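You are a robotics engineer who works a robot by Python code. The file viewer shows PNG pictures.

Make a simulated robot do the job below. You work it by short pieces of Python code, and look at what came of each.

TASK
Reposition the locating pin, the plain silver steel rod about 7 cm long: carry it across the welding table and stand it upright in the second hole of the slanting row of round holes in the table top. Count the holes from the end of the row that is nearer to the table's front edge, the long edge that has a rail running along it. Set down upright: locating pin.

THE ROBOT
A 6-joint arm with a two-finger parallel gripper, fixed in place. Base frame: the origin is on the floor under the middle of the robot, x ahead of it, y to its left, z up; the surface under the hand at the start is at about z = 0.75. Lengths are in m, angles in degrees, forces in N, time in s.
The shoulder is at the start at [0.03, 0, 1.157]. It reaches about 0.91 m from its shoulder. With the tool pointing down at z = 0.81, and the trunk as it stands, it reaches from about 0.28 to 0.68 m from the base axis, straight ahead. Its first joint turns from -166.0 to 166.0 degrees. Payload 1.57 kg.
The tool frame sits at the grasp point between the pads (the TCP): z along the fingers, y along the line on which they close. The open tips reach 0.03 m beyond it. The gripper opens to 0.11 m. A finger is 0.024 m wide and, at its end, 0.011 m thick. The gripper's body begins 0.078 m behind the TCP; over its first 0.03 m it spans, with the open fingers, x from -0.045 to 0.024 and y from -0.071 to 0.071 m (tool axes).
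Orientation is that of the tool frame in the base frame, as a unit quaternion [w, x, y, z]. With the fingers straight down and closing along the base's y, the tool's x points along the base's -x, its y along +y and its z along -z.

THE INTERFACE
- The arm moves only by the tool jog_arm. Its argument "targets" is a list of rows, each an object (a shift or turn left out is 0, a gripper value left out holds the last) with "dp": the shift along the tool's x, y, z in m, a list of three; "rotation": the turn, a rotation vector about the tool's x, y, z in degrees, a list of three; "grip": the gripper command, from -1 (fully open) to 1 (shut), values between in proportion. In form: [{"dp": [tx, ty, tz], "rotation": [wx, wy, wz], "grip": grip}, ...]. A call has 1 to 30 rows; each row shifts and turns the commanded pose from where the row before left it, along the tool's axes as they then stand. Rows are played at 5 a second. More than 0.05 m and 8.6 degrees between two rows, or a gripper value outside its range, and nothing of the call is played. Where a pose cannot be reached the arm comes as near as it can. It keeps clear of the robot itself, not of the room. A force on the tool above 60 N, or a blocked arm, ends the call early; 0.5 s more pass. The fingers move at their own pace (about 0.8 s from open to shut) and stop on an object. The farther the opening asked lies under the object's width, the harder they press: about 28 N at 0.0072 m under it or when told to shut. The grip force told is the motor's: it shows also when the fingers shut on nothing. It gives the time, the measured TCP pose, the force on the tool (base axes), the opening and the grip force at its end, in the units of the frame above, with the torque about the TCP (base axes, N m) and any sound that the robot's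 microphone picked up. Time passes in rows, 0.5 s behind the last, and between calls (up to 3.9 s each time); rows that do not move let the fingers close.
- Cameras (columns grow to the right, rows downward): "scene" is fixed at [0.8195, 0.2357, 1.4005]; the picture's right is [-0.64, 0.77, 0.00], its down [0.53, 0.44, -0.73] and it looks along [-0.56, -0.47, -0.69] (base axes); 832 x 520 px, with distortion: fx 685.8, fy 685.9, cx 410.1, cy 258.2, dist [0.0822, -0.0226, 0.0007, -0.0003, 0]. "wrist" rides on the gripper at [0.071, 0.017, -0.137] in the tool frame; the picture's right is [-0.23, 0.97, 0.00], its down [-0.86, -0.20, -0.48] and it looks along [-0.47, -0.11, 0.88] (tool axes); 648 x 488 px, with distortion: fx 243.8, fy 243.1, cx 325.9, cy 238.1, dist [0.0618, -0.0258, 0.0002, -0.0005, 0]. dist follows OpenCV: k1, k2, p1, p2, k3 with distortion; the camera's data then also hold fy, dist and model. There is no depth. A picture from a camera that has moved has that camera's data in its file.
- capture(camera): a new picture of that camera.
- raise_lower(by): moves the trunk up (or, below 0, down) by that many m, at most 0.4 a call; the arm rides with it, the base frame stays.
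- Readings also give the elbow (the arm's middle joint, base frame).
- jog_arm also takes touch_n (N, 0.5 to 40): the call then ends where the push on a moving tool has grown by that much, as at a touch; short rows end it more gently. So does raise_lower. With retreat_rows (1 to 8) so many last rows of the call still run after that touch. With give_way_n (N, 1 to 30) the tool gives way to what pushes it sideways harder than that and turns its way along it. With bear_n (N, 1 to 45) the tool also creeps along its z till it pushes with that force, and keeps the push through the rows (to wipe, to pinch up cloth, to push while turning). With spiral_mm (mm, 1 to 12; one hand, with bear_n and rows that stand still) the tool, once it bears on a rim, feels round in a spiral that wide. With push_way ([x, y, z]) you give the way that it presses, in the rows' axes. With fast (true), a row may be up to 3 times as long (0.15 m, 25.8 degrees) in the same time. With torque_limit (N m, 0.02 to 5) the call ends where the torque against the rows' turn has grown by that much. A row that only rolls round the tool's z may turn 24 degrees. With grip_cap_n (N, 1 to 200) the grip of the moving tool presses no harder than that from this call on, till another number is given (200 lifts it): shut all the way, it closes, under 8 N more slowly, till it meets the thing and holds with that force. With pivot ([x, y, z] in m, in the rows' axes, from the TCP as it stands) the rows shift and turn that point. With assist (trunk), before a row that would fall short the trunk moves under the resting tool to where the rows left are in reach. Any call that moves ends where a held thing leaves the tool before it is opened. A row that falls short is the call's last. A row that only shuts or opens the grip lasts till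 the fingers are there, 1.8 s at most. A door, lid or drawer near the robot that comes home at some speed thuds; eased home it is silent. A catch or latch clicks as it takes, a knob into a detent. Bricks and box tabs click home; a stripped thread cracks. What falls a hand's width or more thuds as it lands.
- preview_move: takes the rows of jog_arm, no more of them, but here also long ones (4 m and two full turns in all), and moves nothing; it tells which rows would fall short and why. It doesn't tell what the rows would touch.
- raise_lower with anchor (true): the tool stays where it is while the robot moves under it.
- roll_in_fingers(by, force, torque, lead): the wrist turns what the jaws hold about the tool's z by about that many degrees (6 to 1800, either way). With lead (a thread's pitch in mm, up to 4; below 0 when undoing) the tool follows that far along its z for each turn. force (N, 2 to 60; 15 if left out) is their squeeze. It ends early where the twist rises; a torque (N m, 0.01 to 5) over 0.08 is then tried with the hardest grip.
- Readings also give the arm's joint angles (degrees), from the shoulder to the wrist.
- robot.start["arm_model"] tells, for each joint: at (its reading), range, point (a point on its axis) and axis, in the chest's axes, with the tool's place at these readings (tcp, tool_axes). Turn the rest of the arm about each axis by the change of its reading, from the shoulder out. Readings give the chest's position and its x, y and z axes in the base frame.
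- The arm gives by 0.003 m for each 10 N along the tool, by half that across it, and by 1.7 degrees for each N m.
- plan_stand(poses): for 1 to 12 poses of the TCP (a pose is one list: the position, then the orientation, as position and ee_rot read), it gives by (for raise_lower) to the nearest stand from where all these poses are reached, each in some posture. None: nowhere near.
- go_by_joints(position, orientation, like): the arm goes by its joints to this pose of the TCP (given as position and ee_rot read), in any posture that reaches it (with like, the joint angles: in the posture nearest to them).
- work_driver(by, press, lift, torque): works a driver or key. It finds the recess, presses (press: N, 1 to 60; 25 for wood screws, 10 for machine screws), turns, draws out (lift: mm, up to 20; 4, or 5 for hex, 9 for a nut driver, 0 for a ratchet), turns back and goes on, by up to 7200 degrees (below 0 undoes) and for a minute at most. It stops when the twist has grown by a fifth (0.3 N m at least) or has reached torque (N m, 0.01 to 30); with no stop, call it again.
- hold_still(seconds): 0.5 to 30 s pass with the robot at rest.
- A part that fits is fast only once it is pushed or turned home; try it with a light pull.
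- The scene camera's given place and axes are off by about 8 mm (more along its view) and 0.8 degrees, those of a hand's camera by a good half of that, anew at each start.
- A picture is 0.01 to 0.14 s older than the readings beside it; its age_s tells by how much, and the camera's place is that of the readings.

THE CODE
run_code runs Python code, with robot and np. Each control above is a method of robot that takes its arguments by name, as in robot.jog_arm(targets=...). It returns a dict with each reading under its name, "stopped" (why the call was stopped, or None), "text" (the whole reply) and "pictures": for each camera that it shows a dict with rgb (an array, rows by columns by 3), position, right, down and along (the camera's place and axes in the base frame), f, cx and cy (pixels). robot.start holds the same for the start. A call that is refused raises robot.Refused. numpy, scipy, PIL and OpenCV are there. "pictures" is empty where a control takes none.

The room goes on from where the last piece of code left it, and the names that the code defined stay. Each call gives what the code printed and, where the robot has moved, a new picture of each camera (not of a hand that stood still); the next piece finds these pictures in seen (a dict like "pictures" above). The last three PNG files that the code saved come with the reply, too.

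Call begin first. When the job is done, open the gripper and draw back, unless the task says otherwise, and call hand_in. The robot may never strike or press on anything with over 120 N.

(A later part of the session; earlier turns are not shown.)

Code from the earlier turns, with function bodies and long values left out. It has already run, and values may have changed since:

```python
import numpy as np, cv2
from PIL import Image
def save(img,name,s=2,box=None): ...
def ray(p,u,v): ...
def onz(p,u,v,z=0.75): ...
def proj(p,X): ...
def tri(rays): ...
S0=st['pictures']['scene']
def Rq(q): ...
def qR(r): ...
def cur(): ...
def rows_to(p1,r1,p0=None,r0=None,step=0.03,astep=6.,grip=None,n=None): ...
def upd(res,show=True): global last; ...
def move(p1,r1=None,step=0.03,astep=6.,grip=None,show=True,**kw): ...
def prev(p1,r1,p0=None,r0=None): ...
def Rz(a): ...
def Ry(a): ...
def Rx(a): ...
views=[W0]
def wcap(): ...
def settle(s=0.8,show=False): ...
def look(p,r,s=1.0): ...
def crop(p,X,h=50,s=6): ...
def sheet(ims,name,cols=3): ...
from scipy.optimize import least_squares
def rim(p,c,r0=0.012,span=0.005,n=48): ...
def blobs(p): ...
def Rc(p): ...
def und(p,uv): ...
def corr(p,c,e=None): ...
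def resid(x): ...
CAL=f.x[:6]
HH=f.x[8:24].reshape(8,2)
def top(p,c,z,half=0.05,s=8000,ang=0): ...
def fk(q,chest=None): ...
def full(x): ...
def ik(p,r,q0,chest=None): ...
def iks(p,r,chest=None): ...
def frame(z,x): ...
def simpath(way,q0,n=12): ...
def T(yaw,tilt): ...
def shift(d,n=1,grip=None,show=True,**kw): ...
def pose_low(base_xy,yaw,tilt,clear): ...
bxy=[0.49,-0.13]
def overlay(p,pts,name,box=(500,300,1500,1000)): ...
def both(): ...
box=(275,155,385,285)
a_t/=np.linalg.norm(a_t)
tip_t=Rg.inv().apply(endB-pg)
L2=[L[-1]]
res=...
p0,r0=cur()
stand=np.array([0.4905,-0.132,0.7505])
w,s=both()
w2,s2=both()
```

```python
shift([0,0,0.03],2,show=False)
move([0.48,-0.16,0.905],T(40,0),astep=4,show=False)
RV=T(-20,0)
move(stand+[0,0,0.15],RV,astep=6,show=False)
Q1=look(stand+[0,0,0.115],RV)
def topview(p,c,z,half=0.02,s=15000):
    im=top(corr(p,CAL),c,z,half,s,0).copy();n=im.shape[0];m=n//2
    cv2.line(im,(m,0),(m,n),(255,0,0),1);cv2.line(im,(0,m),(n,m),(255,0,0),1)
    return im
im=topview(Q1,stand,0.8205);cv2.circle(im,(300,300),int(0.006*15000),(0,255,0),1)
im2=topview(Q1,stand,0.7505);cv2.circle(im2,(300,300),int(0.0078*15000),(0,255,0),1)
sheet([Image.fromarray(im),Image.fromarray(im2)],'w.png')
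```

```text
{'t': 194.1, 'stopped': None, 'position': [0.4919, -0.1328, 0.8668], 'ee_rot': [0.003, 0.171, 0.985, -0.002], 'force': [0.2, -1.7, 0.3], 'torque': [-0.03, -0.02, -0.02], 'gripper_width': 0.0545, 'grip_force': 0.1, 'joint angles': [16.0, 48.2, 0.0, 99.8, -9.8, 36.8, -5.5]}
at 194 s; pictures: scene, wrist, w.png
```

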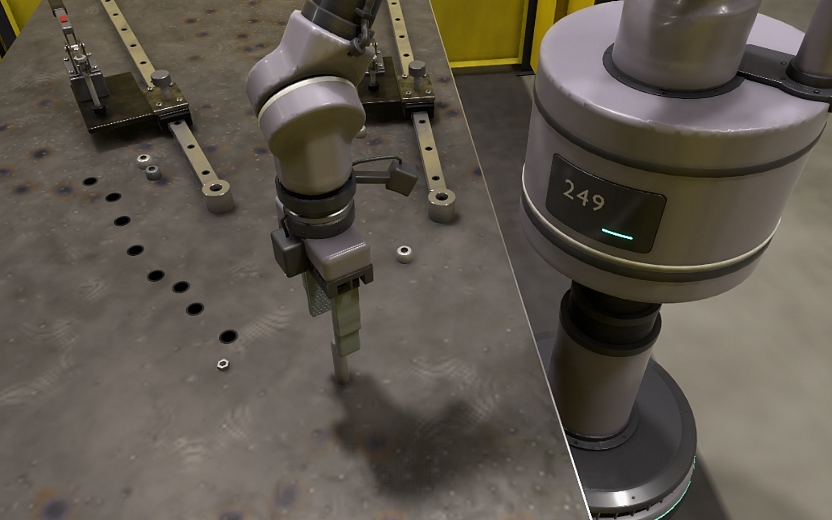

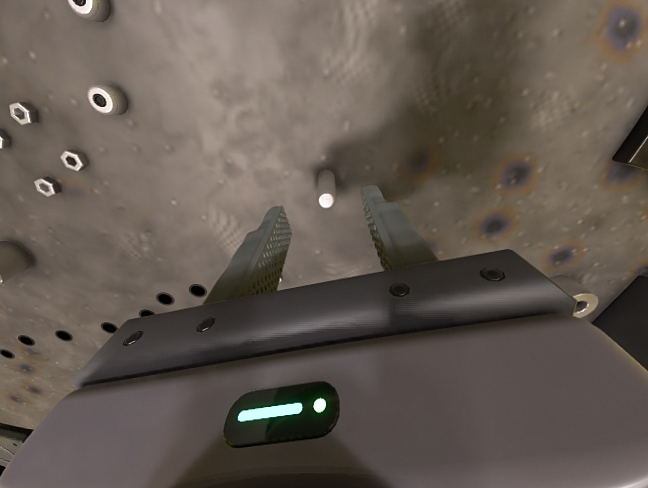

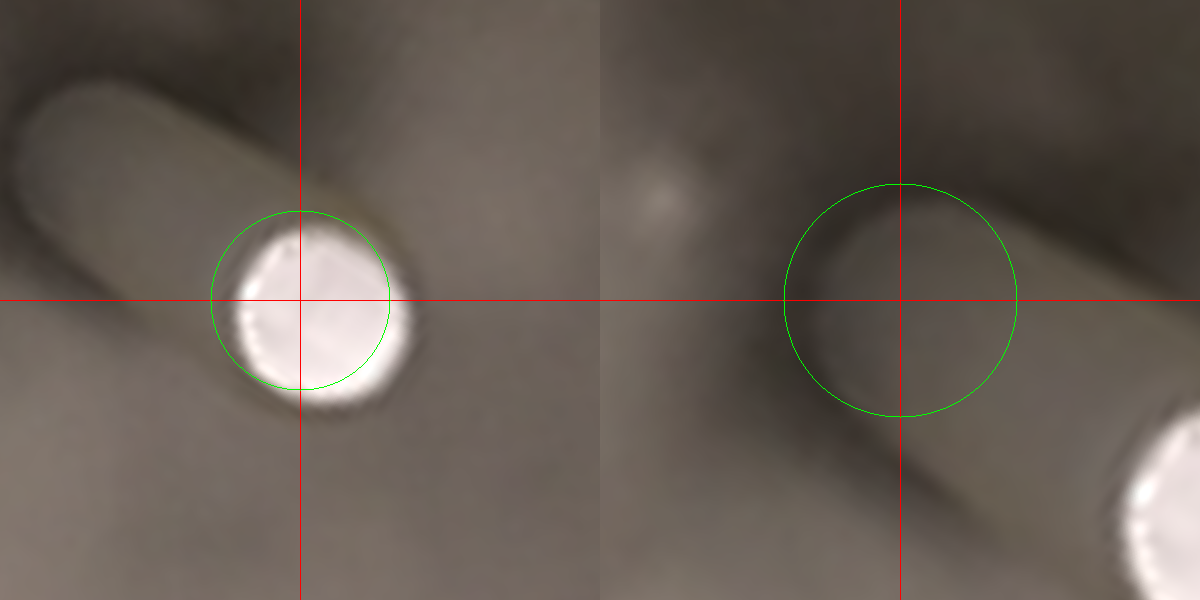

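```python
res=shift([0,-0.0002,-0.054],9,touch_n=4);settle(1,True)
Q2=wcap()
assert not res['stopped']
upd(robot.jog_arm(targets=[{'grip':g} for g in (0.35,0.55,0.63,0.70,0.78,1.0)]+[{},{}]))
settle(1,True)
Q3=wcap();S3=robot.capture(camera='scene')['pictures']['scene']
ims=[]
for Q in (Q2,Q3):
    c=Q['tcp'][0]
    im=topview(Q,c,0.8205);cv2.circle(im,(300,300),int(0.006*15000),(0,255,0),1);ims.append(Image.fromarray(im))
    im=topview(Q,c,0.7505);cv2.circle(im,(300,300),int(0.0078*15000),(0,255,0),1);ims.append(Image.fromarray(im))
sheet(ims,'w.png',2)
```

```text
{'t': 196.6, 'stopped': None, 'position': [0.4913, -0.1313, 0.8126], 'ee_rot': [0.003, 0.171, 0.985, -0.002], 'force': [-0.2, -0.2, 0.2], 'torque': [-0.01, 0.02, 0.02], 'gripper_width': 0.0545, 'grip_force': 0.1, 'joint angles': [15.8, 55.4, 0.0, 97.9, -8.2, 30.7, -3.5]}
{'t': 197.6, 'stopped': None, 'position': [0.4912, -0.1313, 0.813], 'ee_rot': [0.003, 0.171, 0.985, -0.002], 'force': [-0.2, 0.4, 0.6], 'torque': [0.01, -0.04, -0.03], 'gripper_width': 0.0545, 'grip_force': 0.1, 'joint angles': [15.8, 55.3, 0.0, 97.9, -8.2, 30.6, -3.5]}
{'t': 200.0, 'stopped': None, 'position': [0.4912, -0.1313, 0.813], 'ee_rot': [0.003, 0.171, 0.985, -0.002], 'force': [-0.9, -0.3, 0.0], 'torque': [0.0, -0.02, -0.01], 'gripper_width': 0.0156, 'grip_force': 28.0, 'joint angles': [15.8, 55.3, 0.0, 97.9, -8.1, 30.6, -3.6]}
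{'t': 201.0, 'stopped': None, 'position': [0.4912, -0.1313, 0.813], 'ee_rot': [0.003, 0.171, 0.985, -0.002], 'force': [0.5, 0.0, 0.9], 'torque': [0.05, 0.0, -0.03], 'gripper_width': 0.0156, 'grip_force': 28.2, 'joint angles': [15.8, 55.3, 0.0, 97.9, -8.1, 30.6, -3.6]}
at 201 s; pictures: scene, wrist, w.png
```

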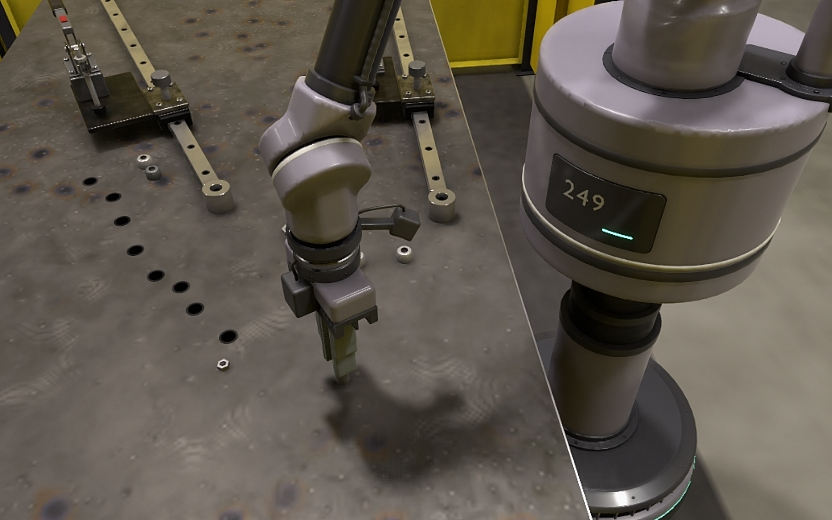

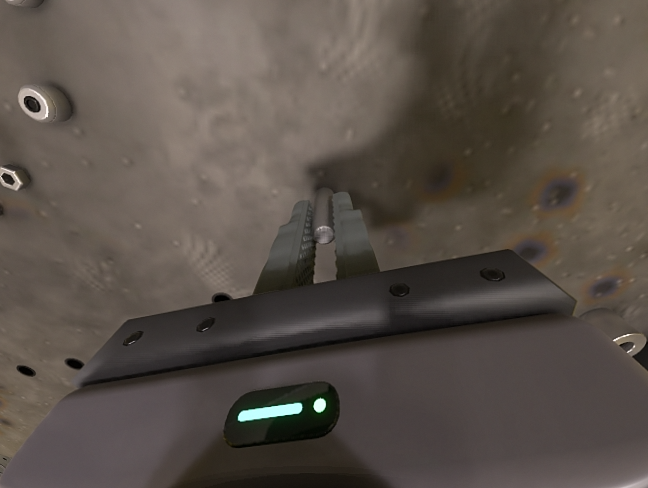

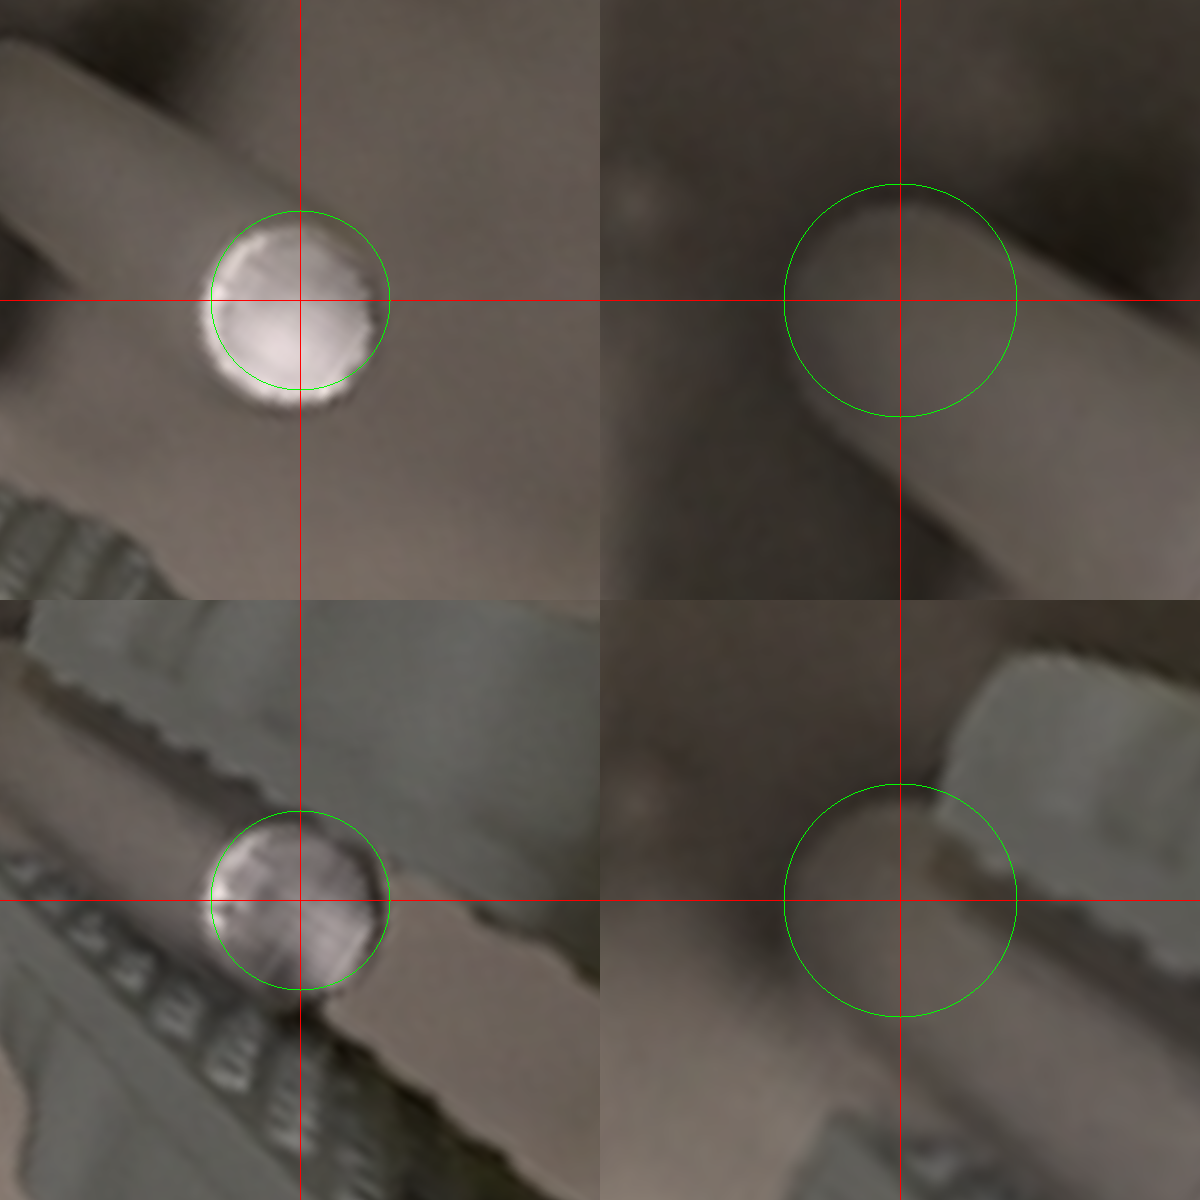

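```python
p0,RI=cur()
base_t=RI.inv().apply(np.array([0.0002,-0.0007,0.7505-p0[2]]));print(base_t)
H2=np.array([HH[1,0],HH[1,1],0.7505])
shift([0,0,0.025],6,show=False)
tgt=H2+[0,0,0.025]-RI.apply(base_t)
print(prev(tgt,RI))
res=move(tgt,RI,step=0.009)
settle(1.5,True)
def holefit(Q,c=H2):
    q=corr(Q,CAL);pts=rim(q,c,r0=0.0113,span=0.004)
    X=np.array([onz(q,*u,0.7505) for u in pts])
    f=least_squares(lambda x:np.hypot(X[:,0]-x[0],X[:,1]-x[1])-0.0113,c[:2],loss='cauchy',f_scale=0.0002)
    return f.x,int((np.abs(f.fun)<0.0004).sum())
Q4=wcap()
for i in range(3): print(i,holefit(Q4,np.r_[HH[i],0.7505]),HH[i])
p0,r0=cur();b=p0+r0.apply(base_t);print('base',b)
im=topview(Q4,b,0.7505);cv2.circle(im,(300,300),int(0.0078*15000),(0,255,0),1)
im2=topview(Q4,b,b[2]);cv2.circle(im2,(300,300),int(0.0078*15000),(0,255,0),1)
sheet([Image.fromarray(im),Image.fromarray(im2)],'w.png')
```

```text
[-0.     -0.0004  0.0625]
every row is in reach
{'t': 208.1, 'stopped': None, 'position': [0.5257, -0.3558, 0.8388], 'ee_rot': [0.002, 0.171, 0.985, -0.002], 'force': [0.7, 0.2, -1.9], 'torque': [0.0, 0.01, -0.03], 'gripper_width': 0.0156, 'grip_force': 28.3, 'joint angles': [35.6, 69.4, 0.0, 57.5, -16.7, 61.7, -32.5]}
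{'t': 209.6, 'stopped': None, 'position': [0.5258, -0.3558, 0.8385], 'ee_rot': [0.003, 0.171, 0.985, -0.002], 'force': [0.3, -0.7, -0.6], 'torque': [0.03, 0.03, 0.03], 'gripper_width': 0.0156, 'grip_force': 28.6, 'joint angles': [35.6, 69.5, 0.0, 57.6, -16.6, 61.6, -32.4]}
0 (array([ 0.5293, -0.2867]), 48) [ 0.5295 -0.2878]
1 (array([ 0.5248, -0.3559]), 35) [ 0.5251 -0.3568]
2 (array([ 0.5112, -0.4014]), 48) [ 0.5116 -0.4024]
base [ 0.526  -0.3565  0.776 ]
at 210 s; pictures: scene, wrist, w.png
```

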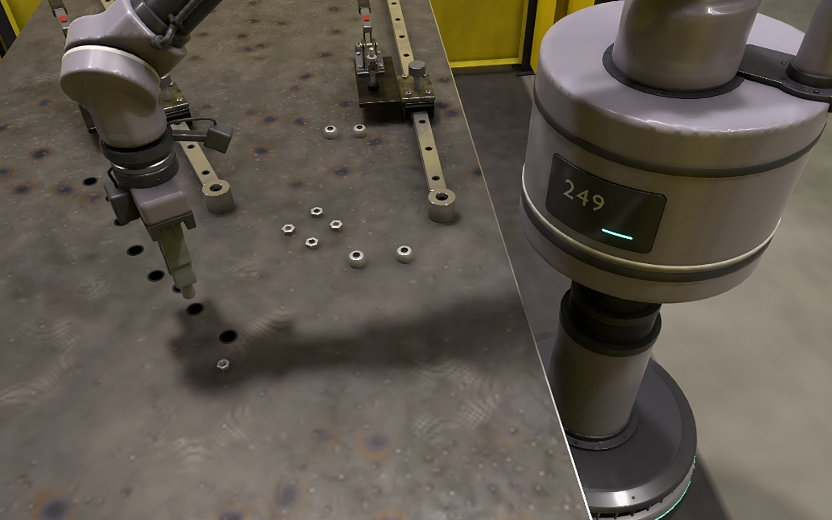

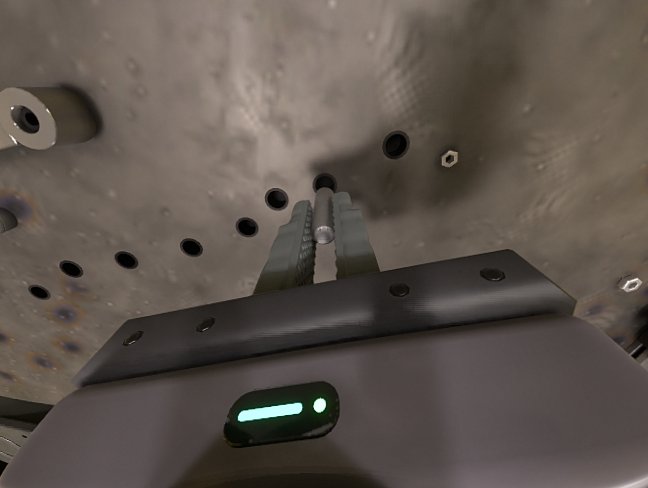

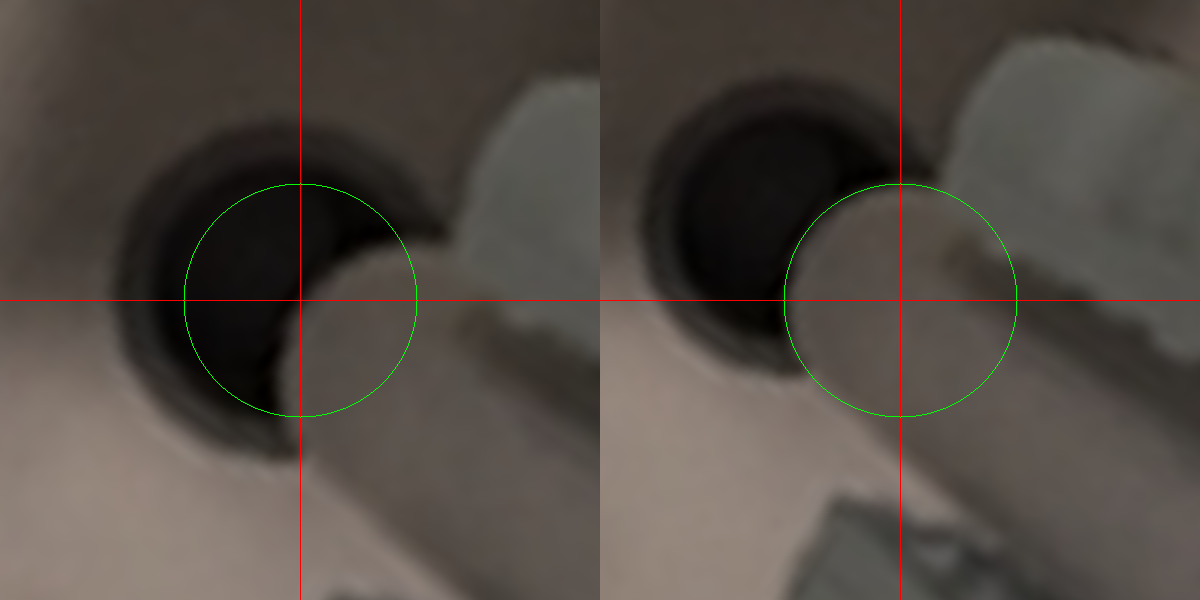

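```python
res=shift([-0.0012,0.0006,-0.021],10,touch_n=3);settle(1.5,True)
def offs():
    Q=wcap();p0,r0=cur();b=p0+r0.apply(base_t)
    d=np.mean([holefit(Q,np.r_[HH[i],0.7505])[0]-HH[i] for i in (0,2)],0)
    h=HH[1]+d;print('base',b,'hole',h,'offset mm',(h-b[:2])*1000)
    im=topview(Q,b,0.7505);cv2.circle(im,(300,300),int(0.0078*15000),(0,255,0),1)
    s=robot.capture(camera='scene')['pictures']['scene']
    sheet([Image.fromarray(im),Image.fromarray(s['rgb']).crop((165,275,225,335)).resize((600,600),Image.BICUBIC)],'w.png')
    return h-b[:2]
o=offs()
```

```text
{'t': 212.0, 'stopped': None, 'position': [0.5262, -0.3548, 0.8164], 'ee_rot': [0.003, 0.171, 0.985, -0.002], 'force': [0.2, 0.7, -0.7], 'torque': [-0.01, 0.0, 0.01], 'gripper_width': 0.0156, 'grip_force': 27.9, 'joint angles': [35.6, 71.9, 0.0, 56.6, -16.1, 59.8, -31.8]}
{'t': 213.5, 'stopped': None, 'position': [0.5262, -0.3548, 0.8167], 'ee_rot': [0.003, 0.171, 0.985, -0.002], 'force': [0.4, 0.1, -0.6], 'torque': [-0.01, -0.01, 0.03], 'gripper_width': 0.0156, 'grip_force': 27.8, 'joint angles': [35.6, 71.9, 0.0, 56.6, -16.1, 59.8, -31.8]}
base [ 0.5264 -0.3555  0.7542] hole [ 0.5255 -0.3573] offset mm [-0.9368 -1.8489]
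at 214 s; pictures: scene, wrist, w.png
```

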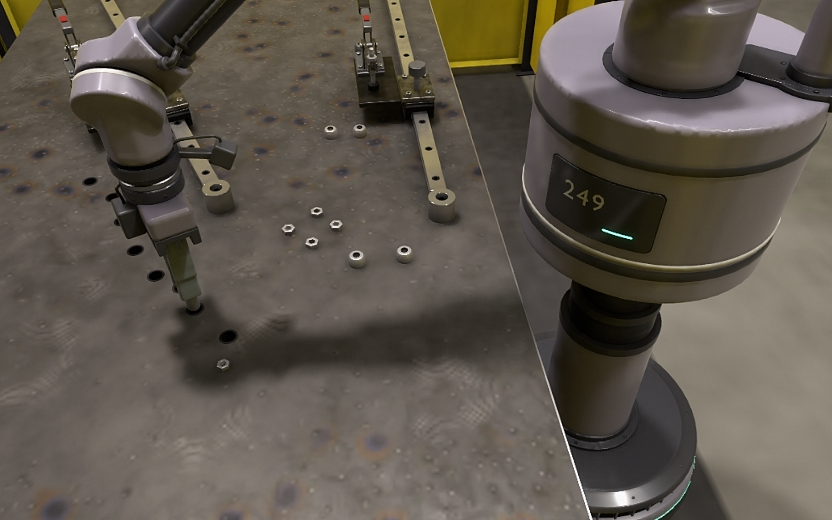

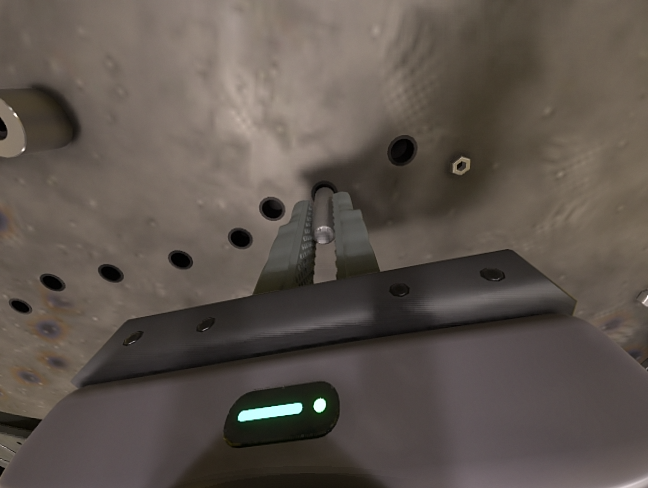

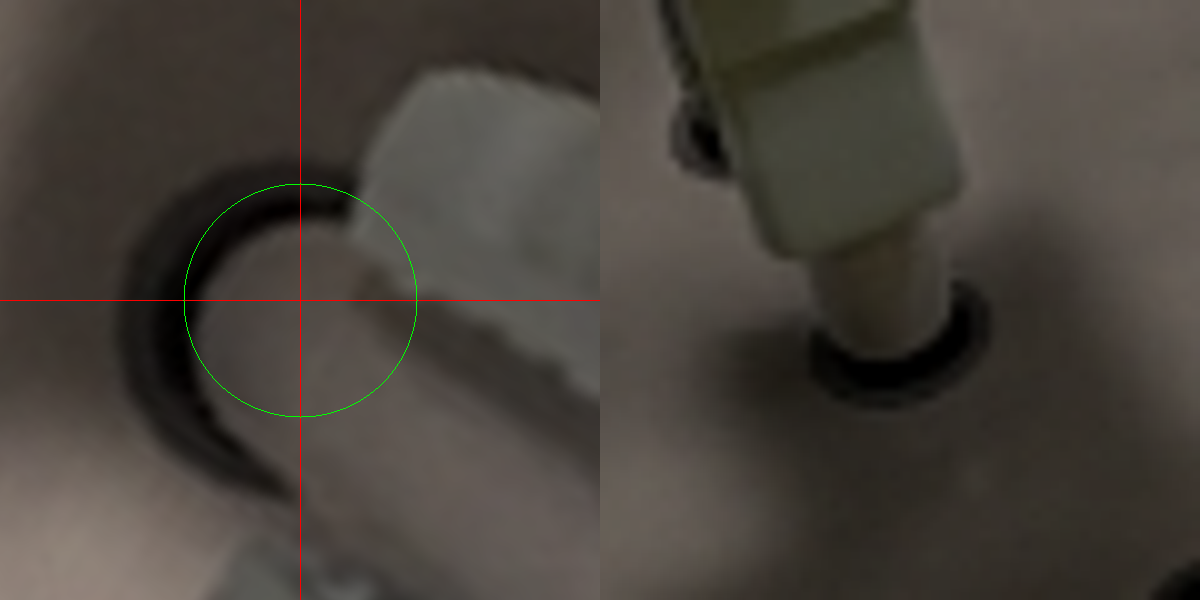

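```python
res=shift([o[0],o[1],-0.0005],3,touch_n=3,show=False);settle(1.5,True)
o=offs()
```

```text
{'t': 216.0, 'stopped': None, 'position': [0.5242, -0.3573, 0.8167], 'ee_rot': [0.003, 0.171, 0.985, -0.002], 'force': [-0.5, 0.2, -1.9], 'torque': [0.03, 0.0, 0.02], 'gripper_width': 0.0156, 'grip_force': 28.0, 'joint angles': [35.8, 72.0, 0.0, 56.6, -16.1, 59.8, -32.1]}
base [ 0.5244 -0.358   0.7542] hole [ 0.5253 -0.3553] offset mm [0.9145 2.6526]
at 216 s; pictures: scene, wrist, w.png
```

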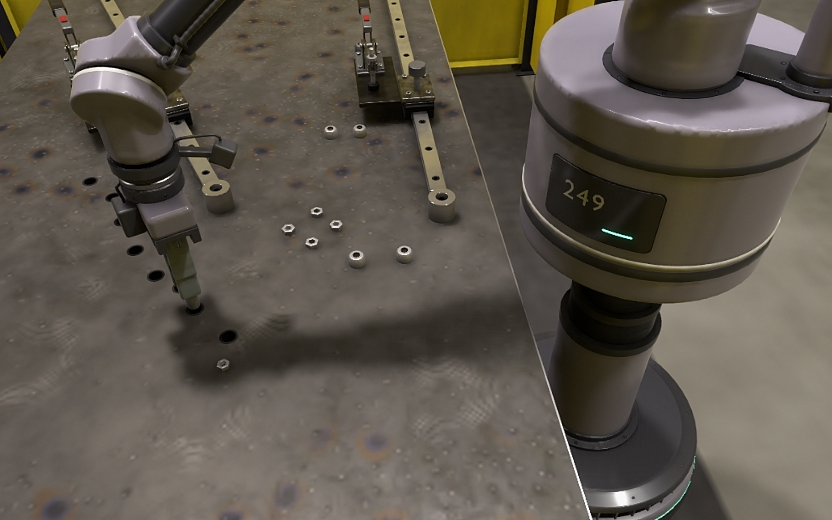

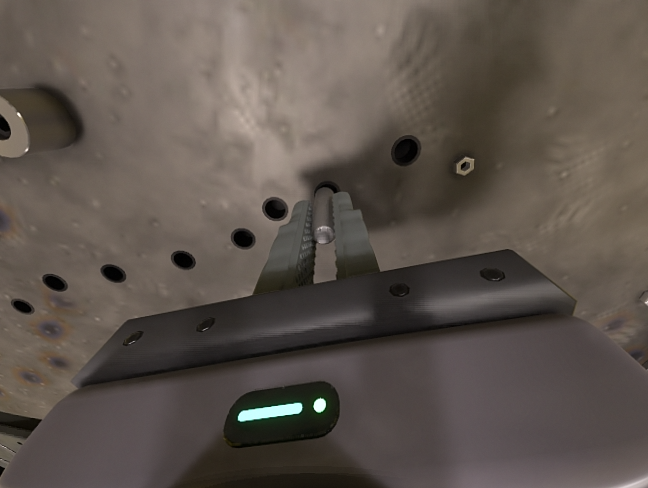

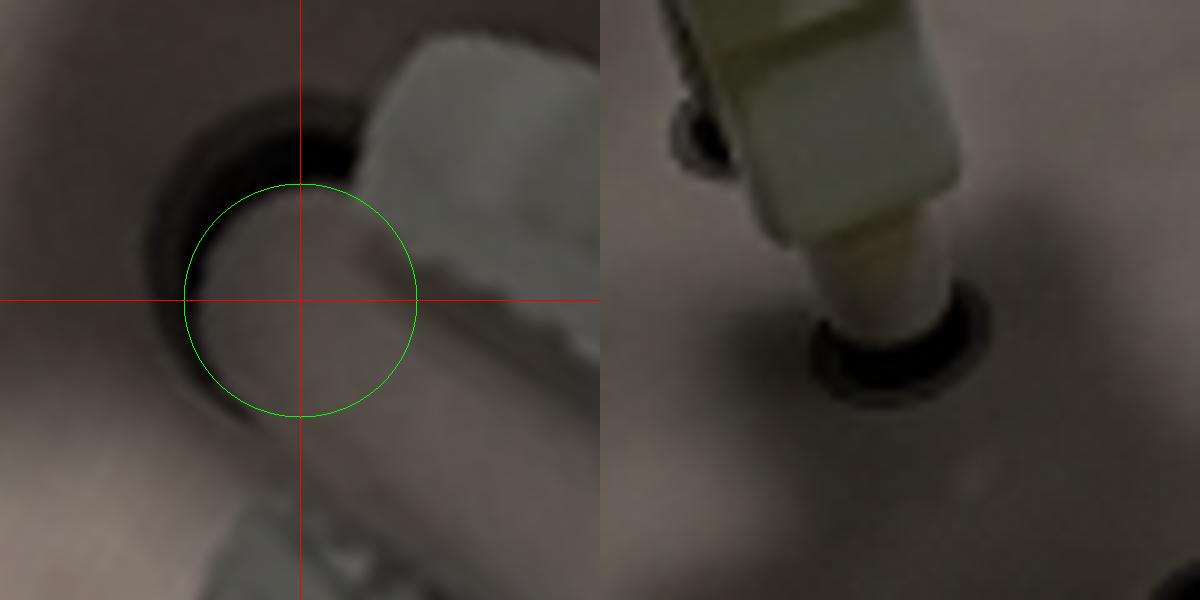

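```python
q3=corr(Q3,CAL)
Xb=np.r_[Q3['tcp'][0][:2]+[0.0002,-0.0007],0.7505]
bc=Rc(q3).T@(Xb-q3['position'])
def offs2(Q,show=False):
    q=corr(Q,CAL);b=q['position']+Rc(q)@bc
    d=np.mean([holefit(Q,np.r_[HH[i],0.7505])[0]-HH[i] for i in (0,2)],0);h=HH[1]+d
    print('base',b,'hole',h,'offset mm',(h-b[:2])*1000)
    im=topview(Q,b,0.7505);cv2.circle(im,(300,300),int(0.0078*15000),(0,255,0),1)
    im2=topview(Q,b,b[2]);cv2.circle(im2,(300,300),int(0.0078*15000),(0,255,0),1)
    return h-b[:2],[Image.fromarray(im),Image.fromarray(im2)]
ims=[]
for Q in views[-3:]:
    o,im=offs2(Q);ims+=im
sheet(ims[0::2]+ims[1::2],'w.png',3)
```

```text
base [ 0.5262 -0.3561  0.7768] hole [ 0.5248 -0.3558] offset mm [-1.4687  0.3076]
base [ 0.5261 -0.3568  0.7554] hole [ 0.5255 -0.3573] offset mm [-0.6471 -0.5439]
base [ 0.5245 -0.3571  0.7548] hole [ 0.5253 -0.3553] offset mm [0.8061 1.7178]
at 216 s; pictures: w.png
```

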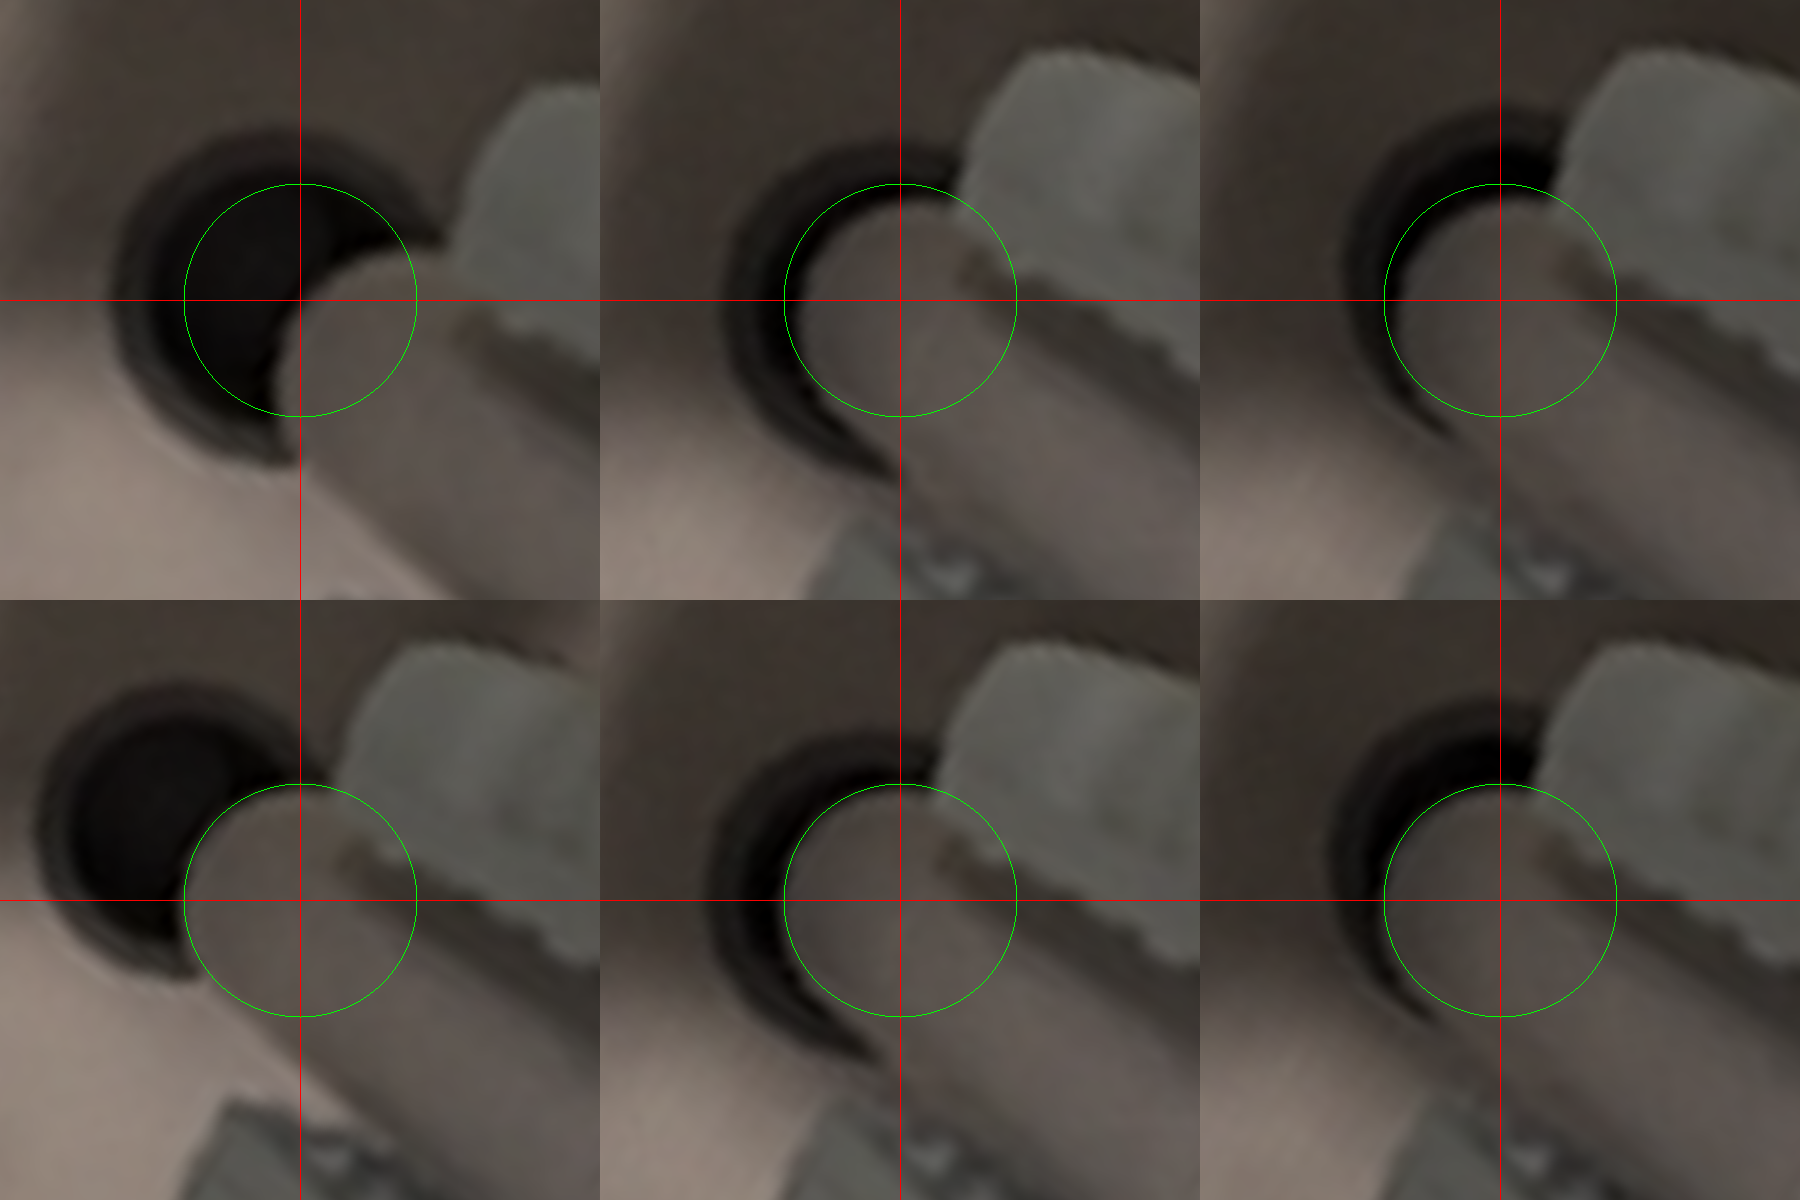

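```python
shift([0.0005,0.0015,0],2,show=False);settle(1.0,True)
o,im=offs2(wcap())
if np.linalg.norm(o)<0.0009:
    res=shift([0,0,-0.03],30,touch_n=4)
    settle(1.5,True)
    Q=wcap();q=corr(Q,CAL);print('base',q['position']+Rc(q)@bc)
    s=robot.capture(camera='scene')['pictures']['scene']
    im.append(Image.fromarray(s['rgb']).crop((165,275,225,335)).resize((600,600),Image.BICUBIC))
sheet(im,'w.png')
```

```text
{'t': 217.7, 'stopped': None, 'position': [0.5253, -0.3544, 0.8168], 'ee_rot': [0.003, 0.171, 0.985, -0.002], 'force': [0.7, 0.2, -1.2], 'torque': [-0.01, -0.01, -0.02], 'gripper_width': 0.0156, 'grip_force': 28.2, 'joint angles': [35.6, 71.9, 0.0, 56.7, -16.1, 59.7, -31.8]}
base [ 0.5258 -0.3558  0.7534] hole [ 0.5251 -0.356 ] offset mm [-0.6203 -0.1965]
{'t': 223.7, 'stopped': "stopped in row 28: the force on the tool changed by as much as was asked; the commanded pose now lies on the row's line, as far along as the tool got", 'position': [0.5244, -0.3568, 0.7931], 'ee_rot': [0.003, 0.171, 0.985, -0.002], 'force': [0.0, 0.0, 0.3], 'torque': [0.0, 0.01, 0.03], 'gripper_width': 0.0156, 'grip_force': 28.2, 'joint angles': [35.7, 75.0, 0.0, 54.8, -15.6, 58.3, -31.5]}
{'t': 225.2, 'stopped': None, 'position': [0.5244, -0.3568, 0.7931], 'ee_rot': [0.003, 0.171, 0.985, -0.002], 'force': [-0.2, 0.1, -0.8], 'torque': [-0.02, -0.03, 0.0], 'gripper_width': 0.0156, 'grip_force': 27.9, 'joint angles': [35.7, 75.0, 0.0, 54.7, -15.6, 58.3, -31.5]}
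base [ 0.5227 -0.3573  0.7309]
at 225 s; pictures: scene, wrist, w.png
```

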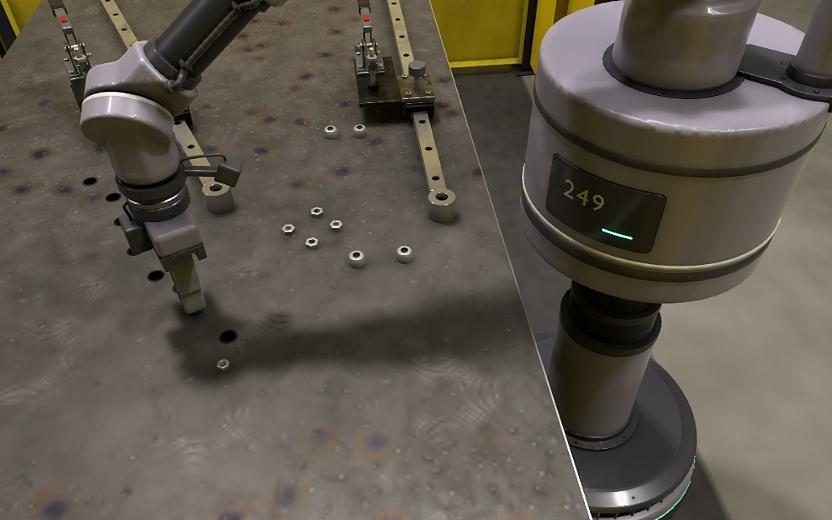

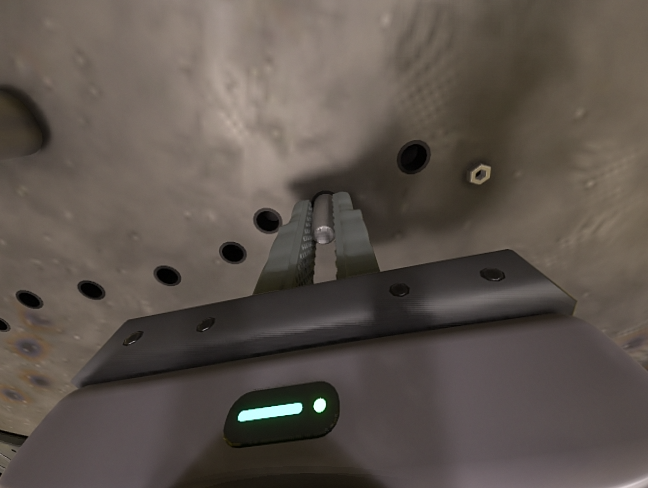

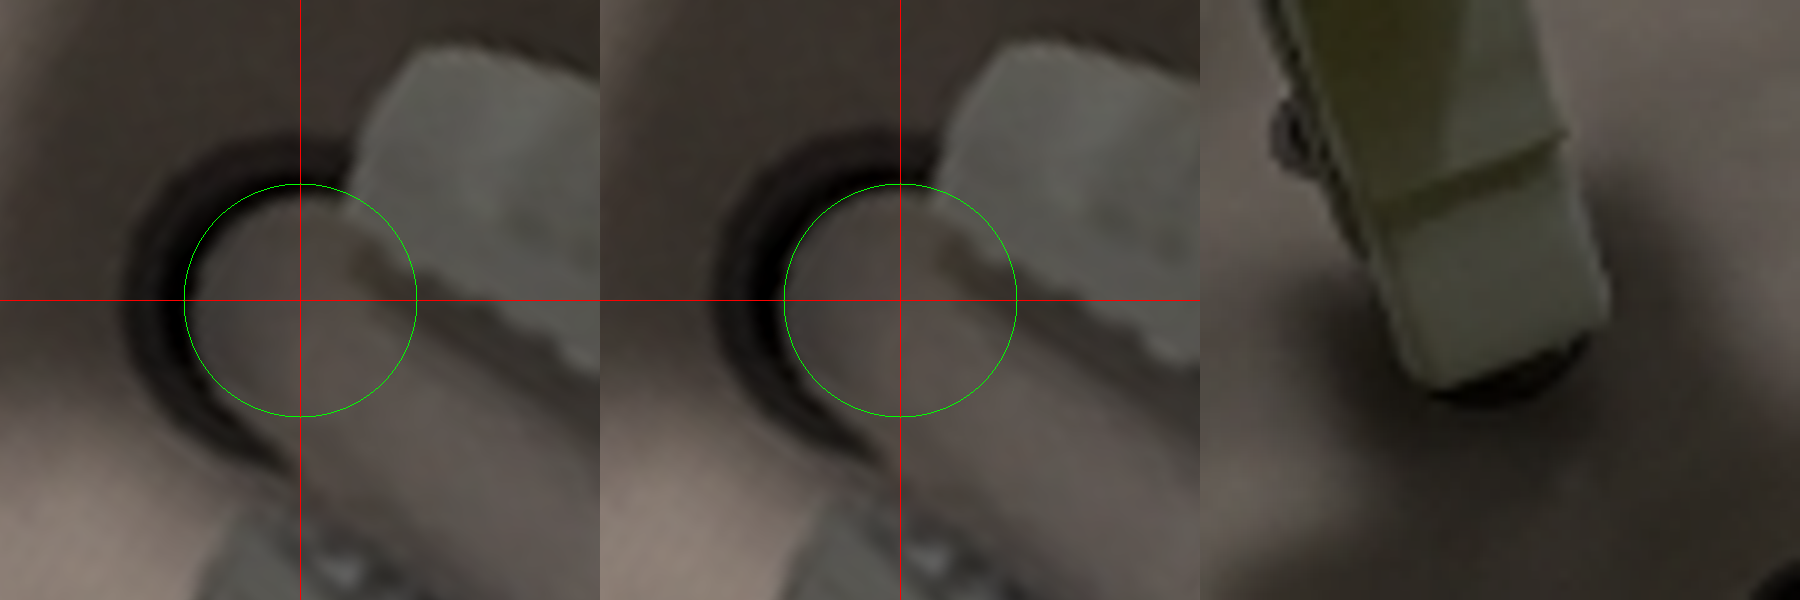

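```python
upd(robot.jog_arm(targets=[{'grip':g} for g in (0.82,0.74,0.66,0.55,0.3,0.0)]+[{},{}]))
shift([0,0,0.09],9,show=False)
upd(robot.jog_arm(targets=[{'grip':-1},{}]),False)
F1=look(H2+RI.apply([0.0,0,-0.13]),RI)
r=T(60,0)
F2=look(H2+r.apply([0.0,0,-0.13]),r)
move([0.50,-0.25,0.97],T(0,0),show=False);settle(2,True)
F3=wcap();S=robot.capture(camera='scene')['pictures']['scene']
ims=[]
for Q in (F1,F2):
    im=topview(Q,H2,0.8005);cv2.circle(im,(300,300),int(0.006*15000),(0,255,0),1);ims.append(Image.fromarray(im))
ims.append(Image.fromarray(S['rgb']).crop((140,245,260,365)).resize((600,600),Image.BICUBIC))
sheet(ims,'w.png')
sheet([Image.fromarray(S0['rgb']),Image.fromarray(S['rgb'])],'s.png')
```

```text
{'t': 228.0, 'stopped': None, 'position': [0.5244, -0.3568, 0.7931], 'ee_rot': [0.003, 0.171, 0.985, -0.002], 'force': [-0.7, -0.4, -0.4], 'torque': [0.03, -0.03, 0.03], 'gripper_width': 0.0557, 'grip_force': 0.0, 'joint angles': [35.7, 75.0, 0.0, 54.7, -15.6, 58.3, -31.5]}
{'t': 233.3, 'stopped': None, 'position': [0.5243, -0.3552, 0.8802], 'ee_rot': [0.002, 0.172, 0.985, -0.002], 'force': [1.0, 0.7, -0.3], 'torque': [-0.03, 0.01, 0.02], 'gripper_width': 0.11, 'grip_force': 0.1, 'joint angles': [35.7, 64.4, 0.0, 60.1, -17.6, 64.7, -33.5]}
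{'t': 237.5, 'stopped': None, 'position': [0.5256, -0.3581, 0.8804], 'ee_rot': [0.002, -0.5, 0.866, -0.002], 'force': [-0.3, 0.4, 0.3], 'torque': [-0.01, -0.03, 0.04], 'gripper_width': 0.11, 'grip_force': 0.0, 'joint angles': [35.9, 64.8, 0.0, 59.2, -17.5, 65.3, -113.8]}
{'t': 242.1, 'stopped': None, 'position': [0.4997, -0.2473, 0.9706], 'ee_rot': [-0.001, -0.001, 1.0, -0.001], 'force': [-0.1, 0.2, 0.1], 'torque': [0.03, 0.03, 0.01], 'gripper_width': 0.11, 'grip_force': 0.0, 'joint angles': [27.8, 43.1, 0.0, 85.3, -16.3, 60.4, -44.0]}
at 242 s; pictures: scene, wrist, w.png, s.png
```

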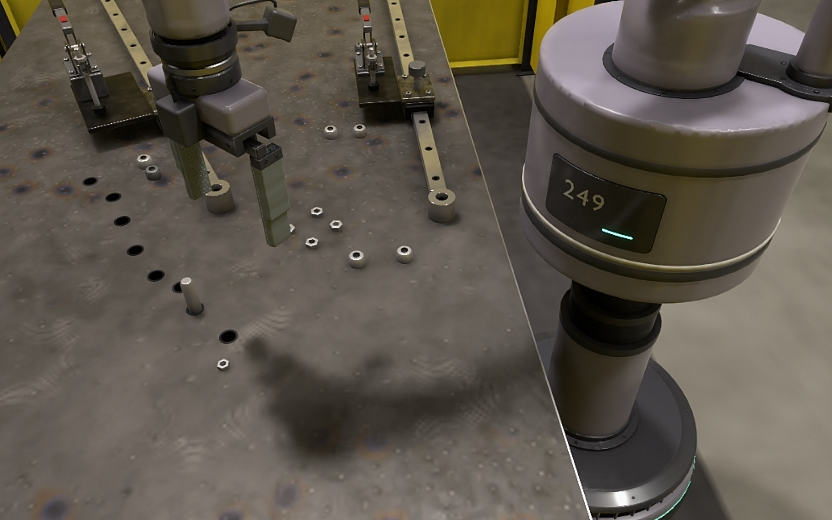

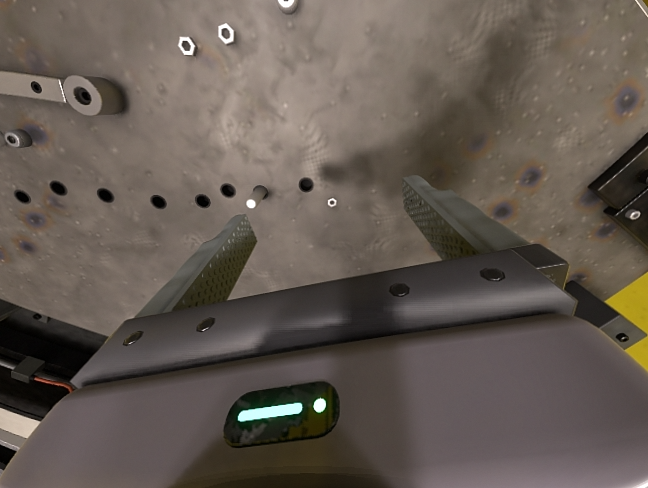

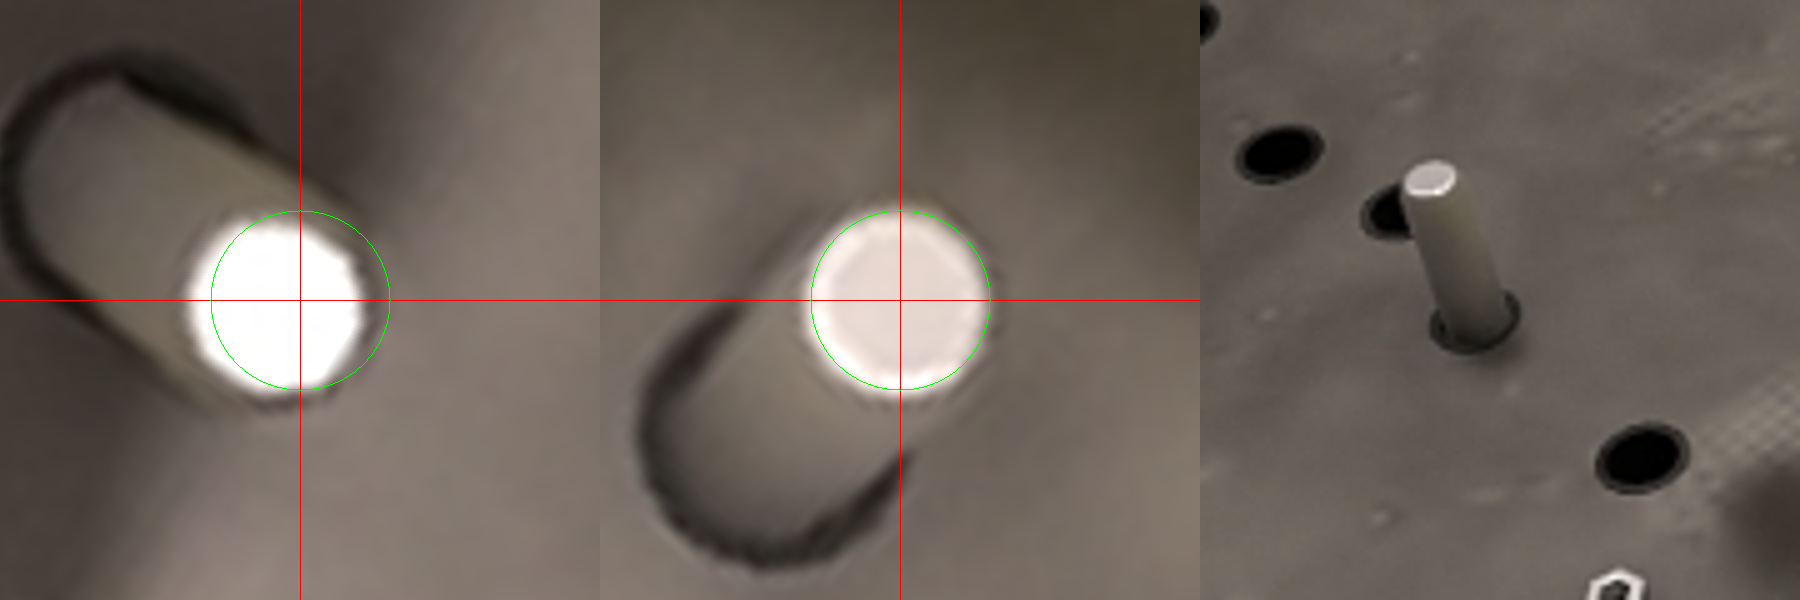

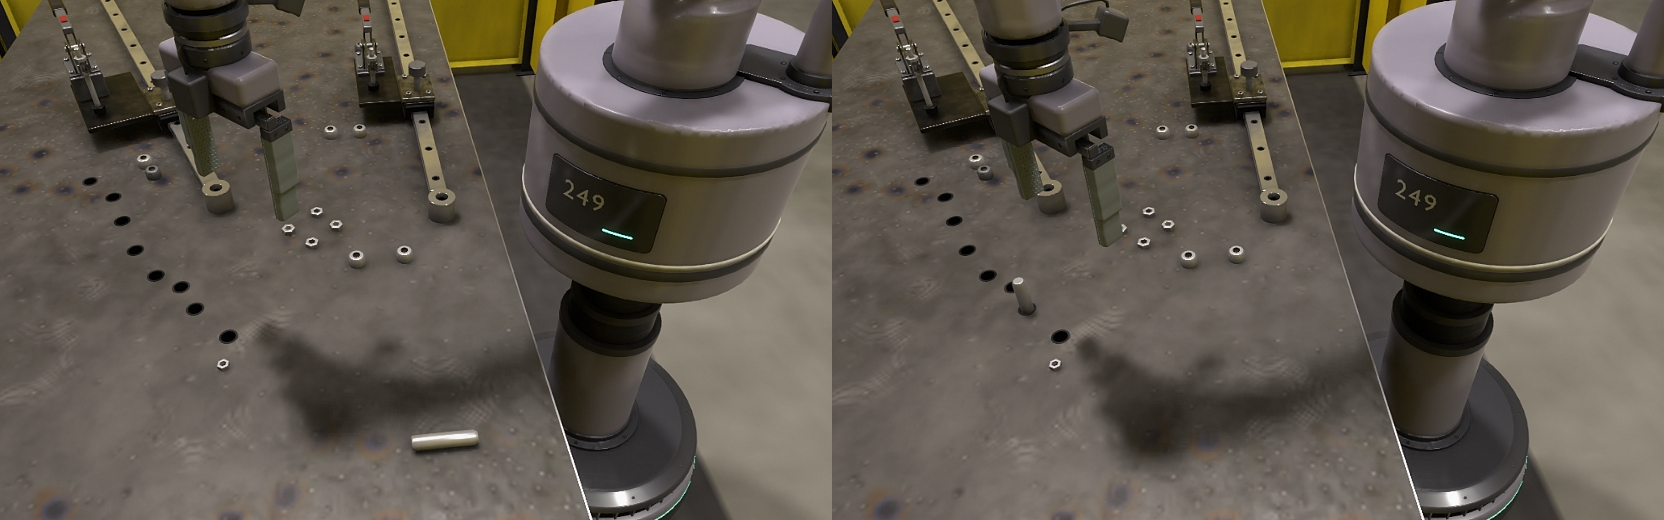

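Request:
hand_in()

```text
Handed in.
```

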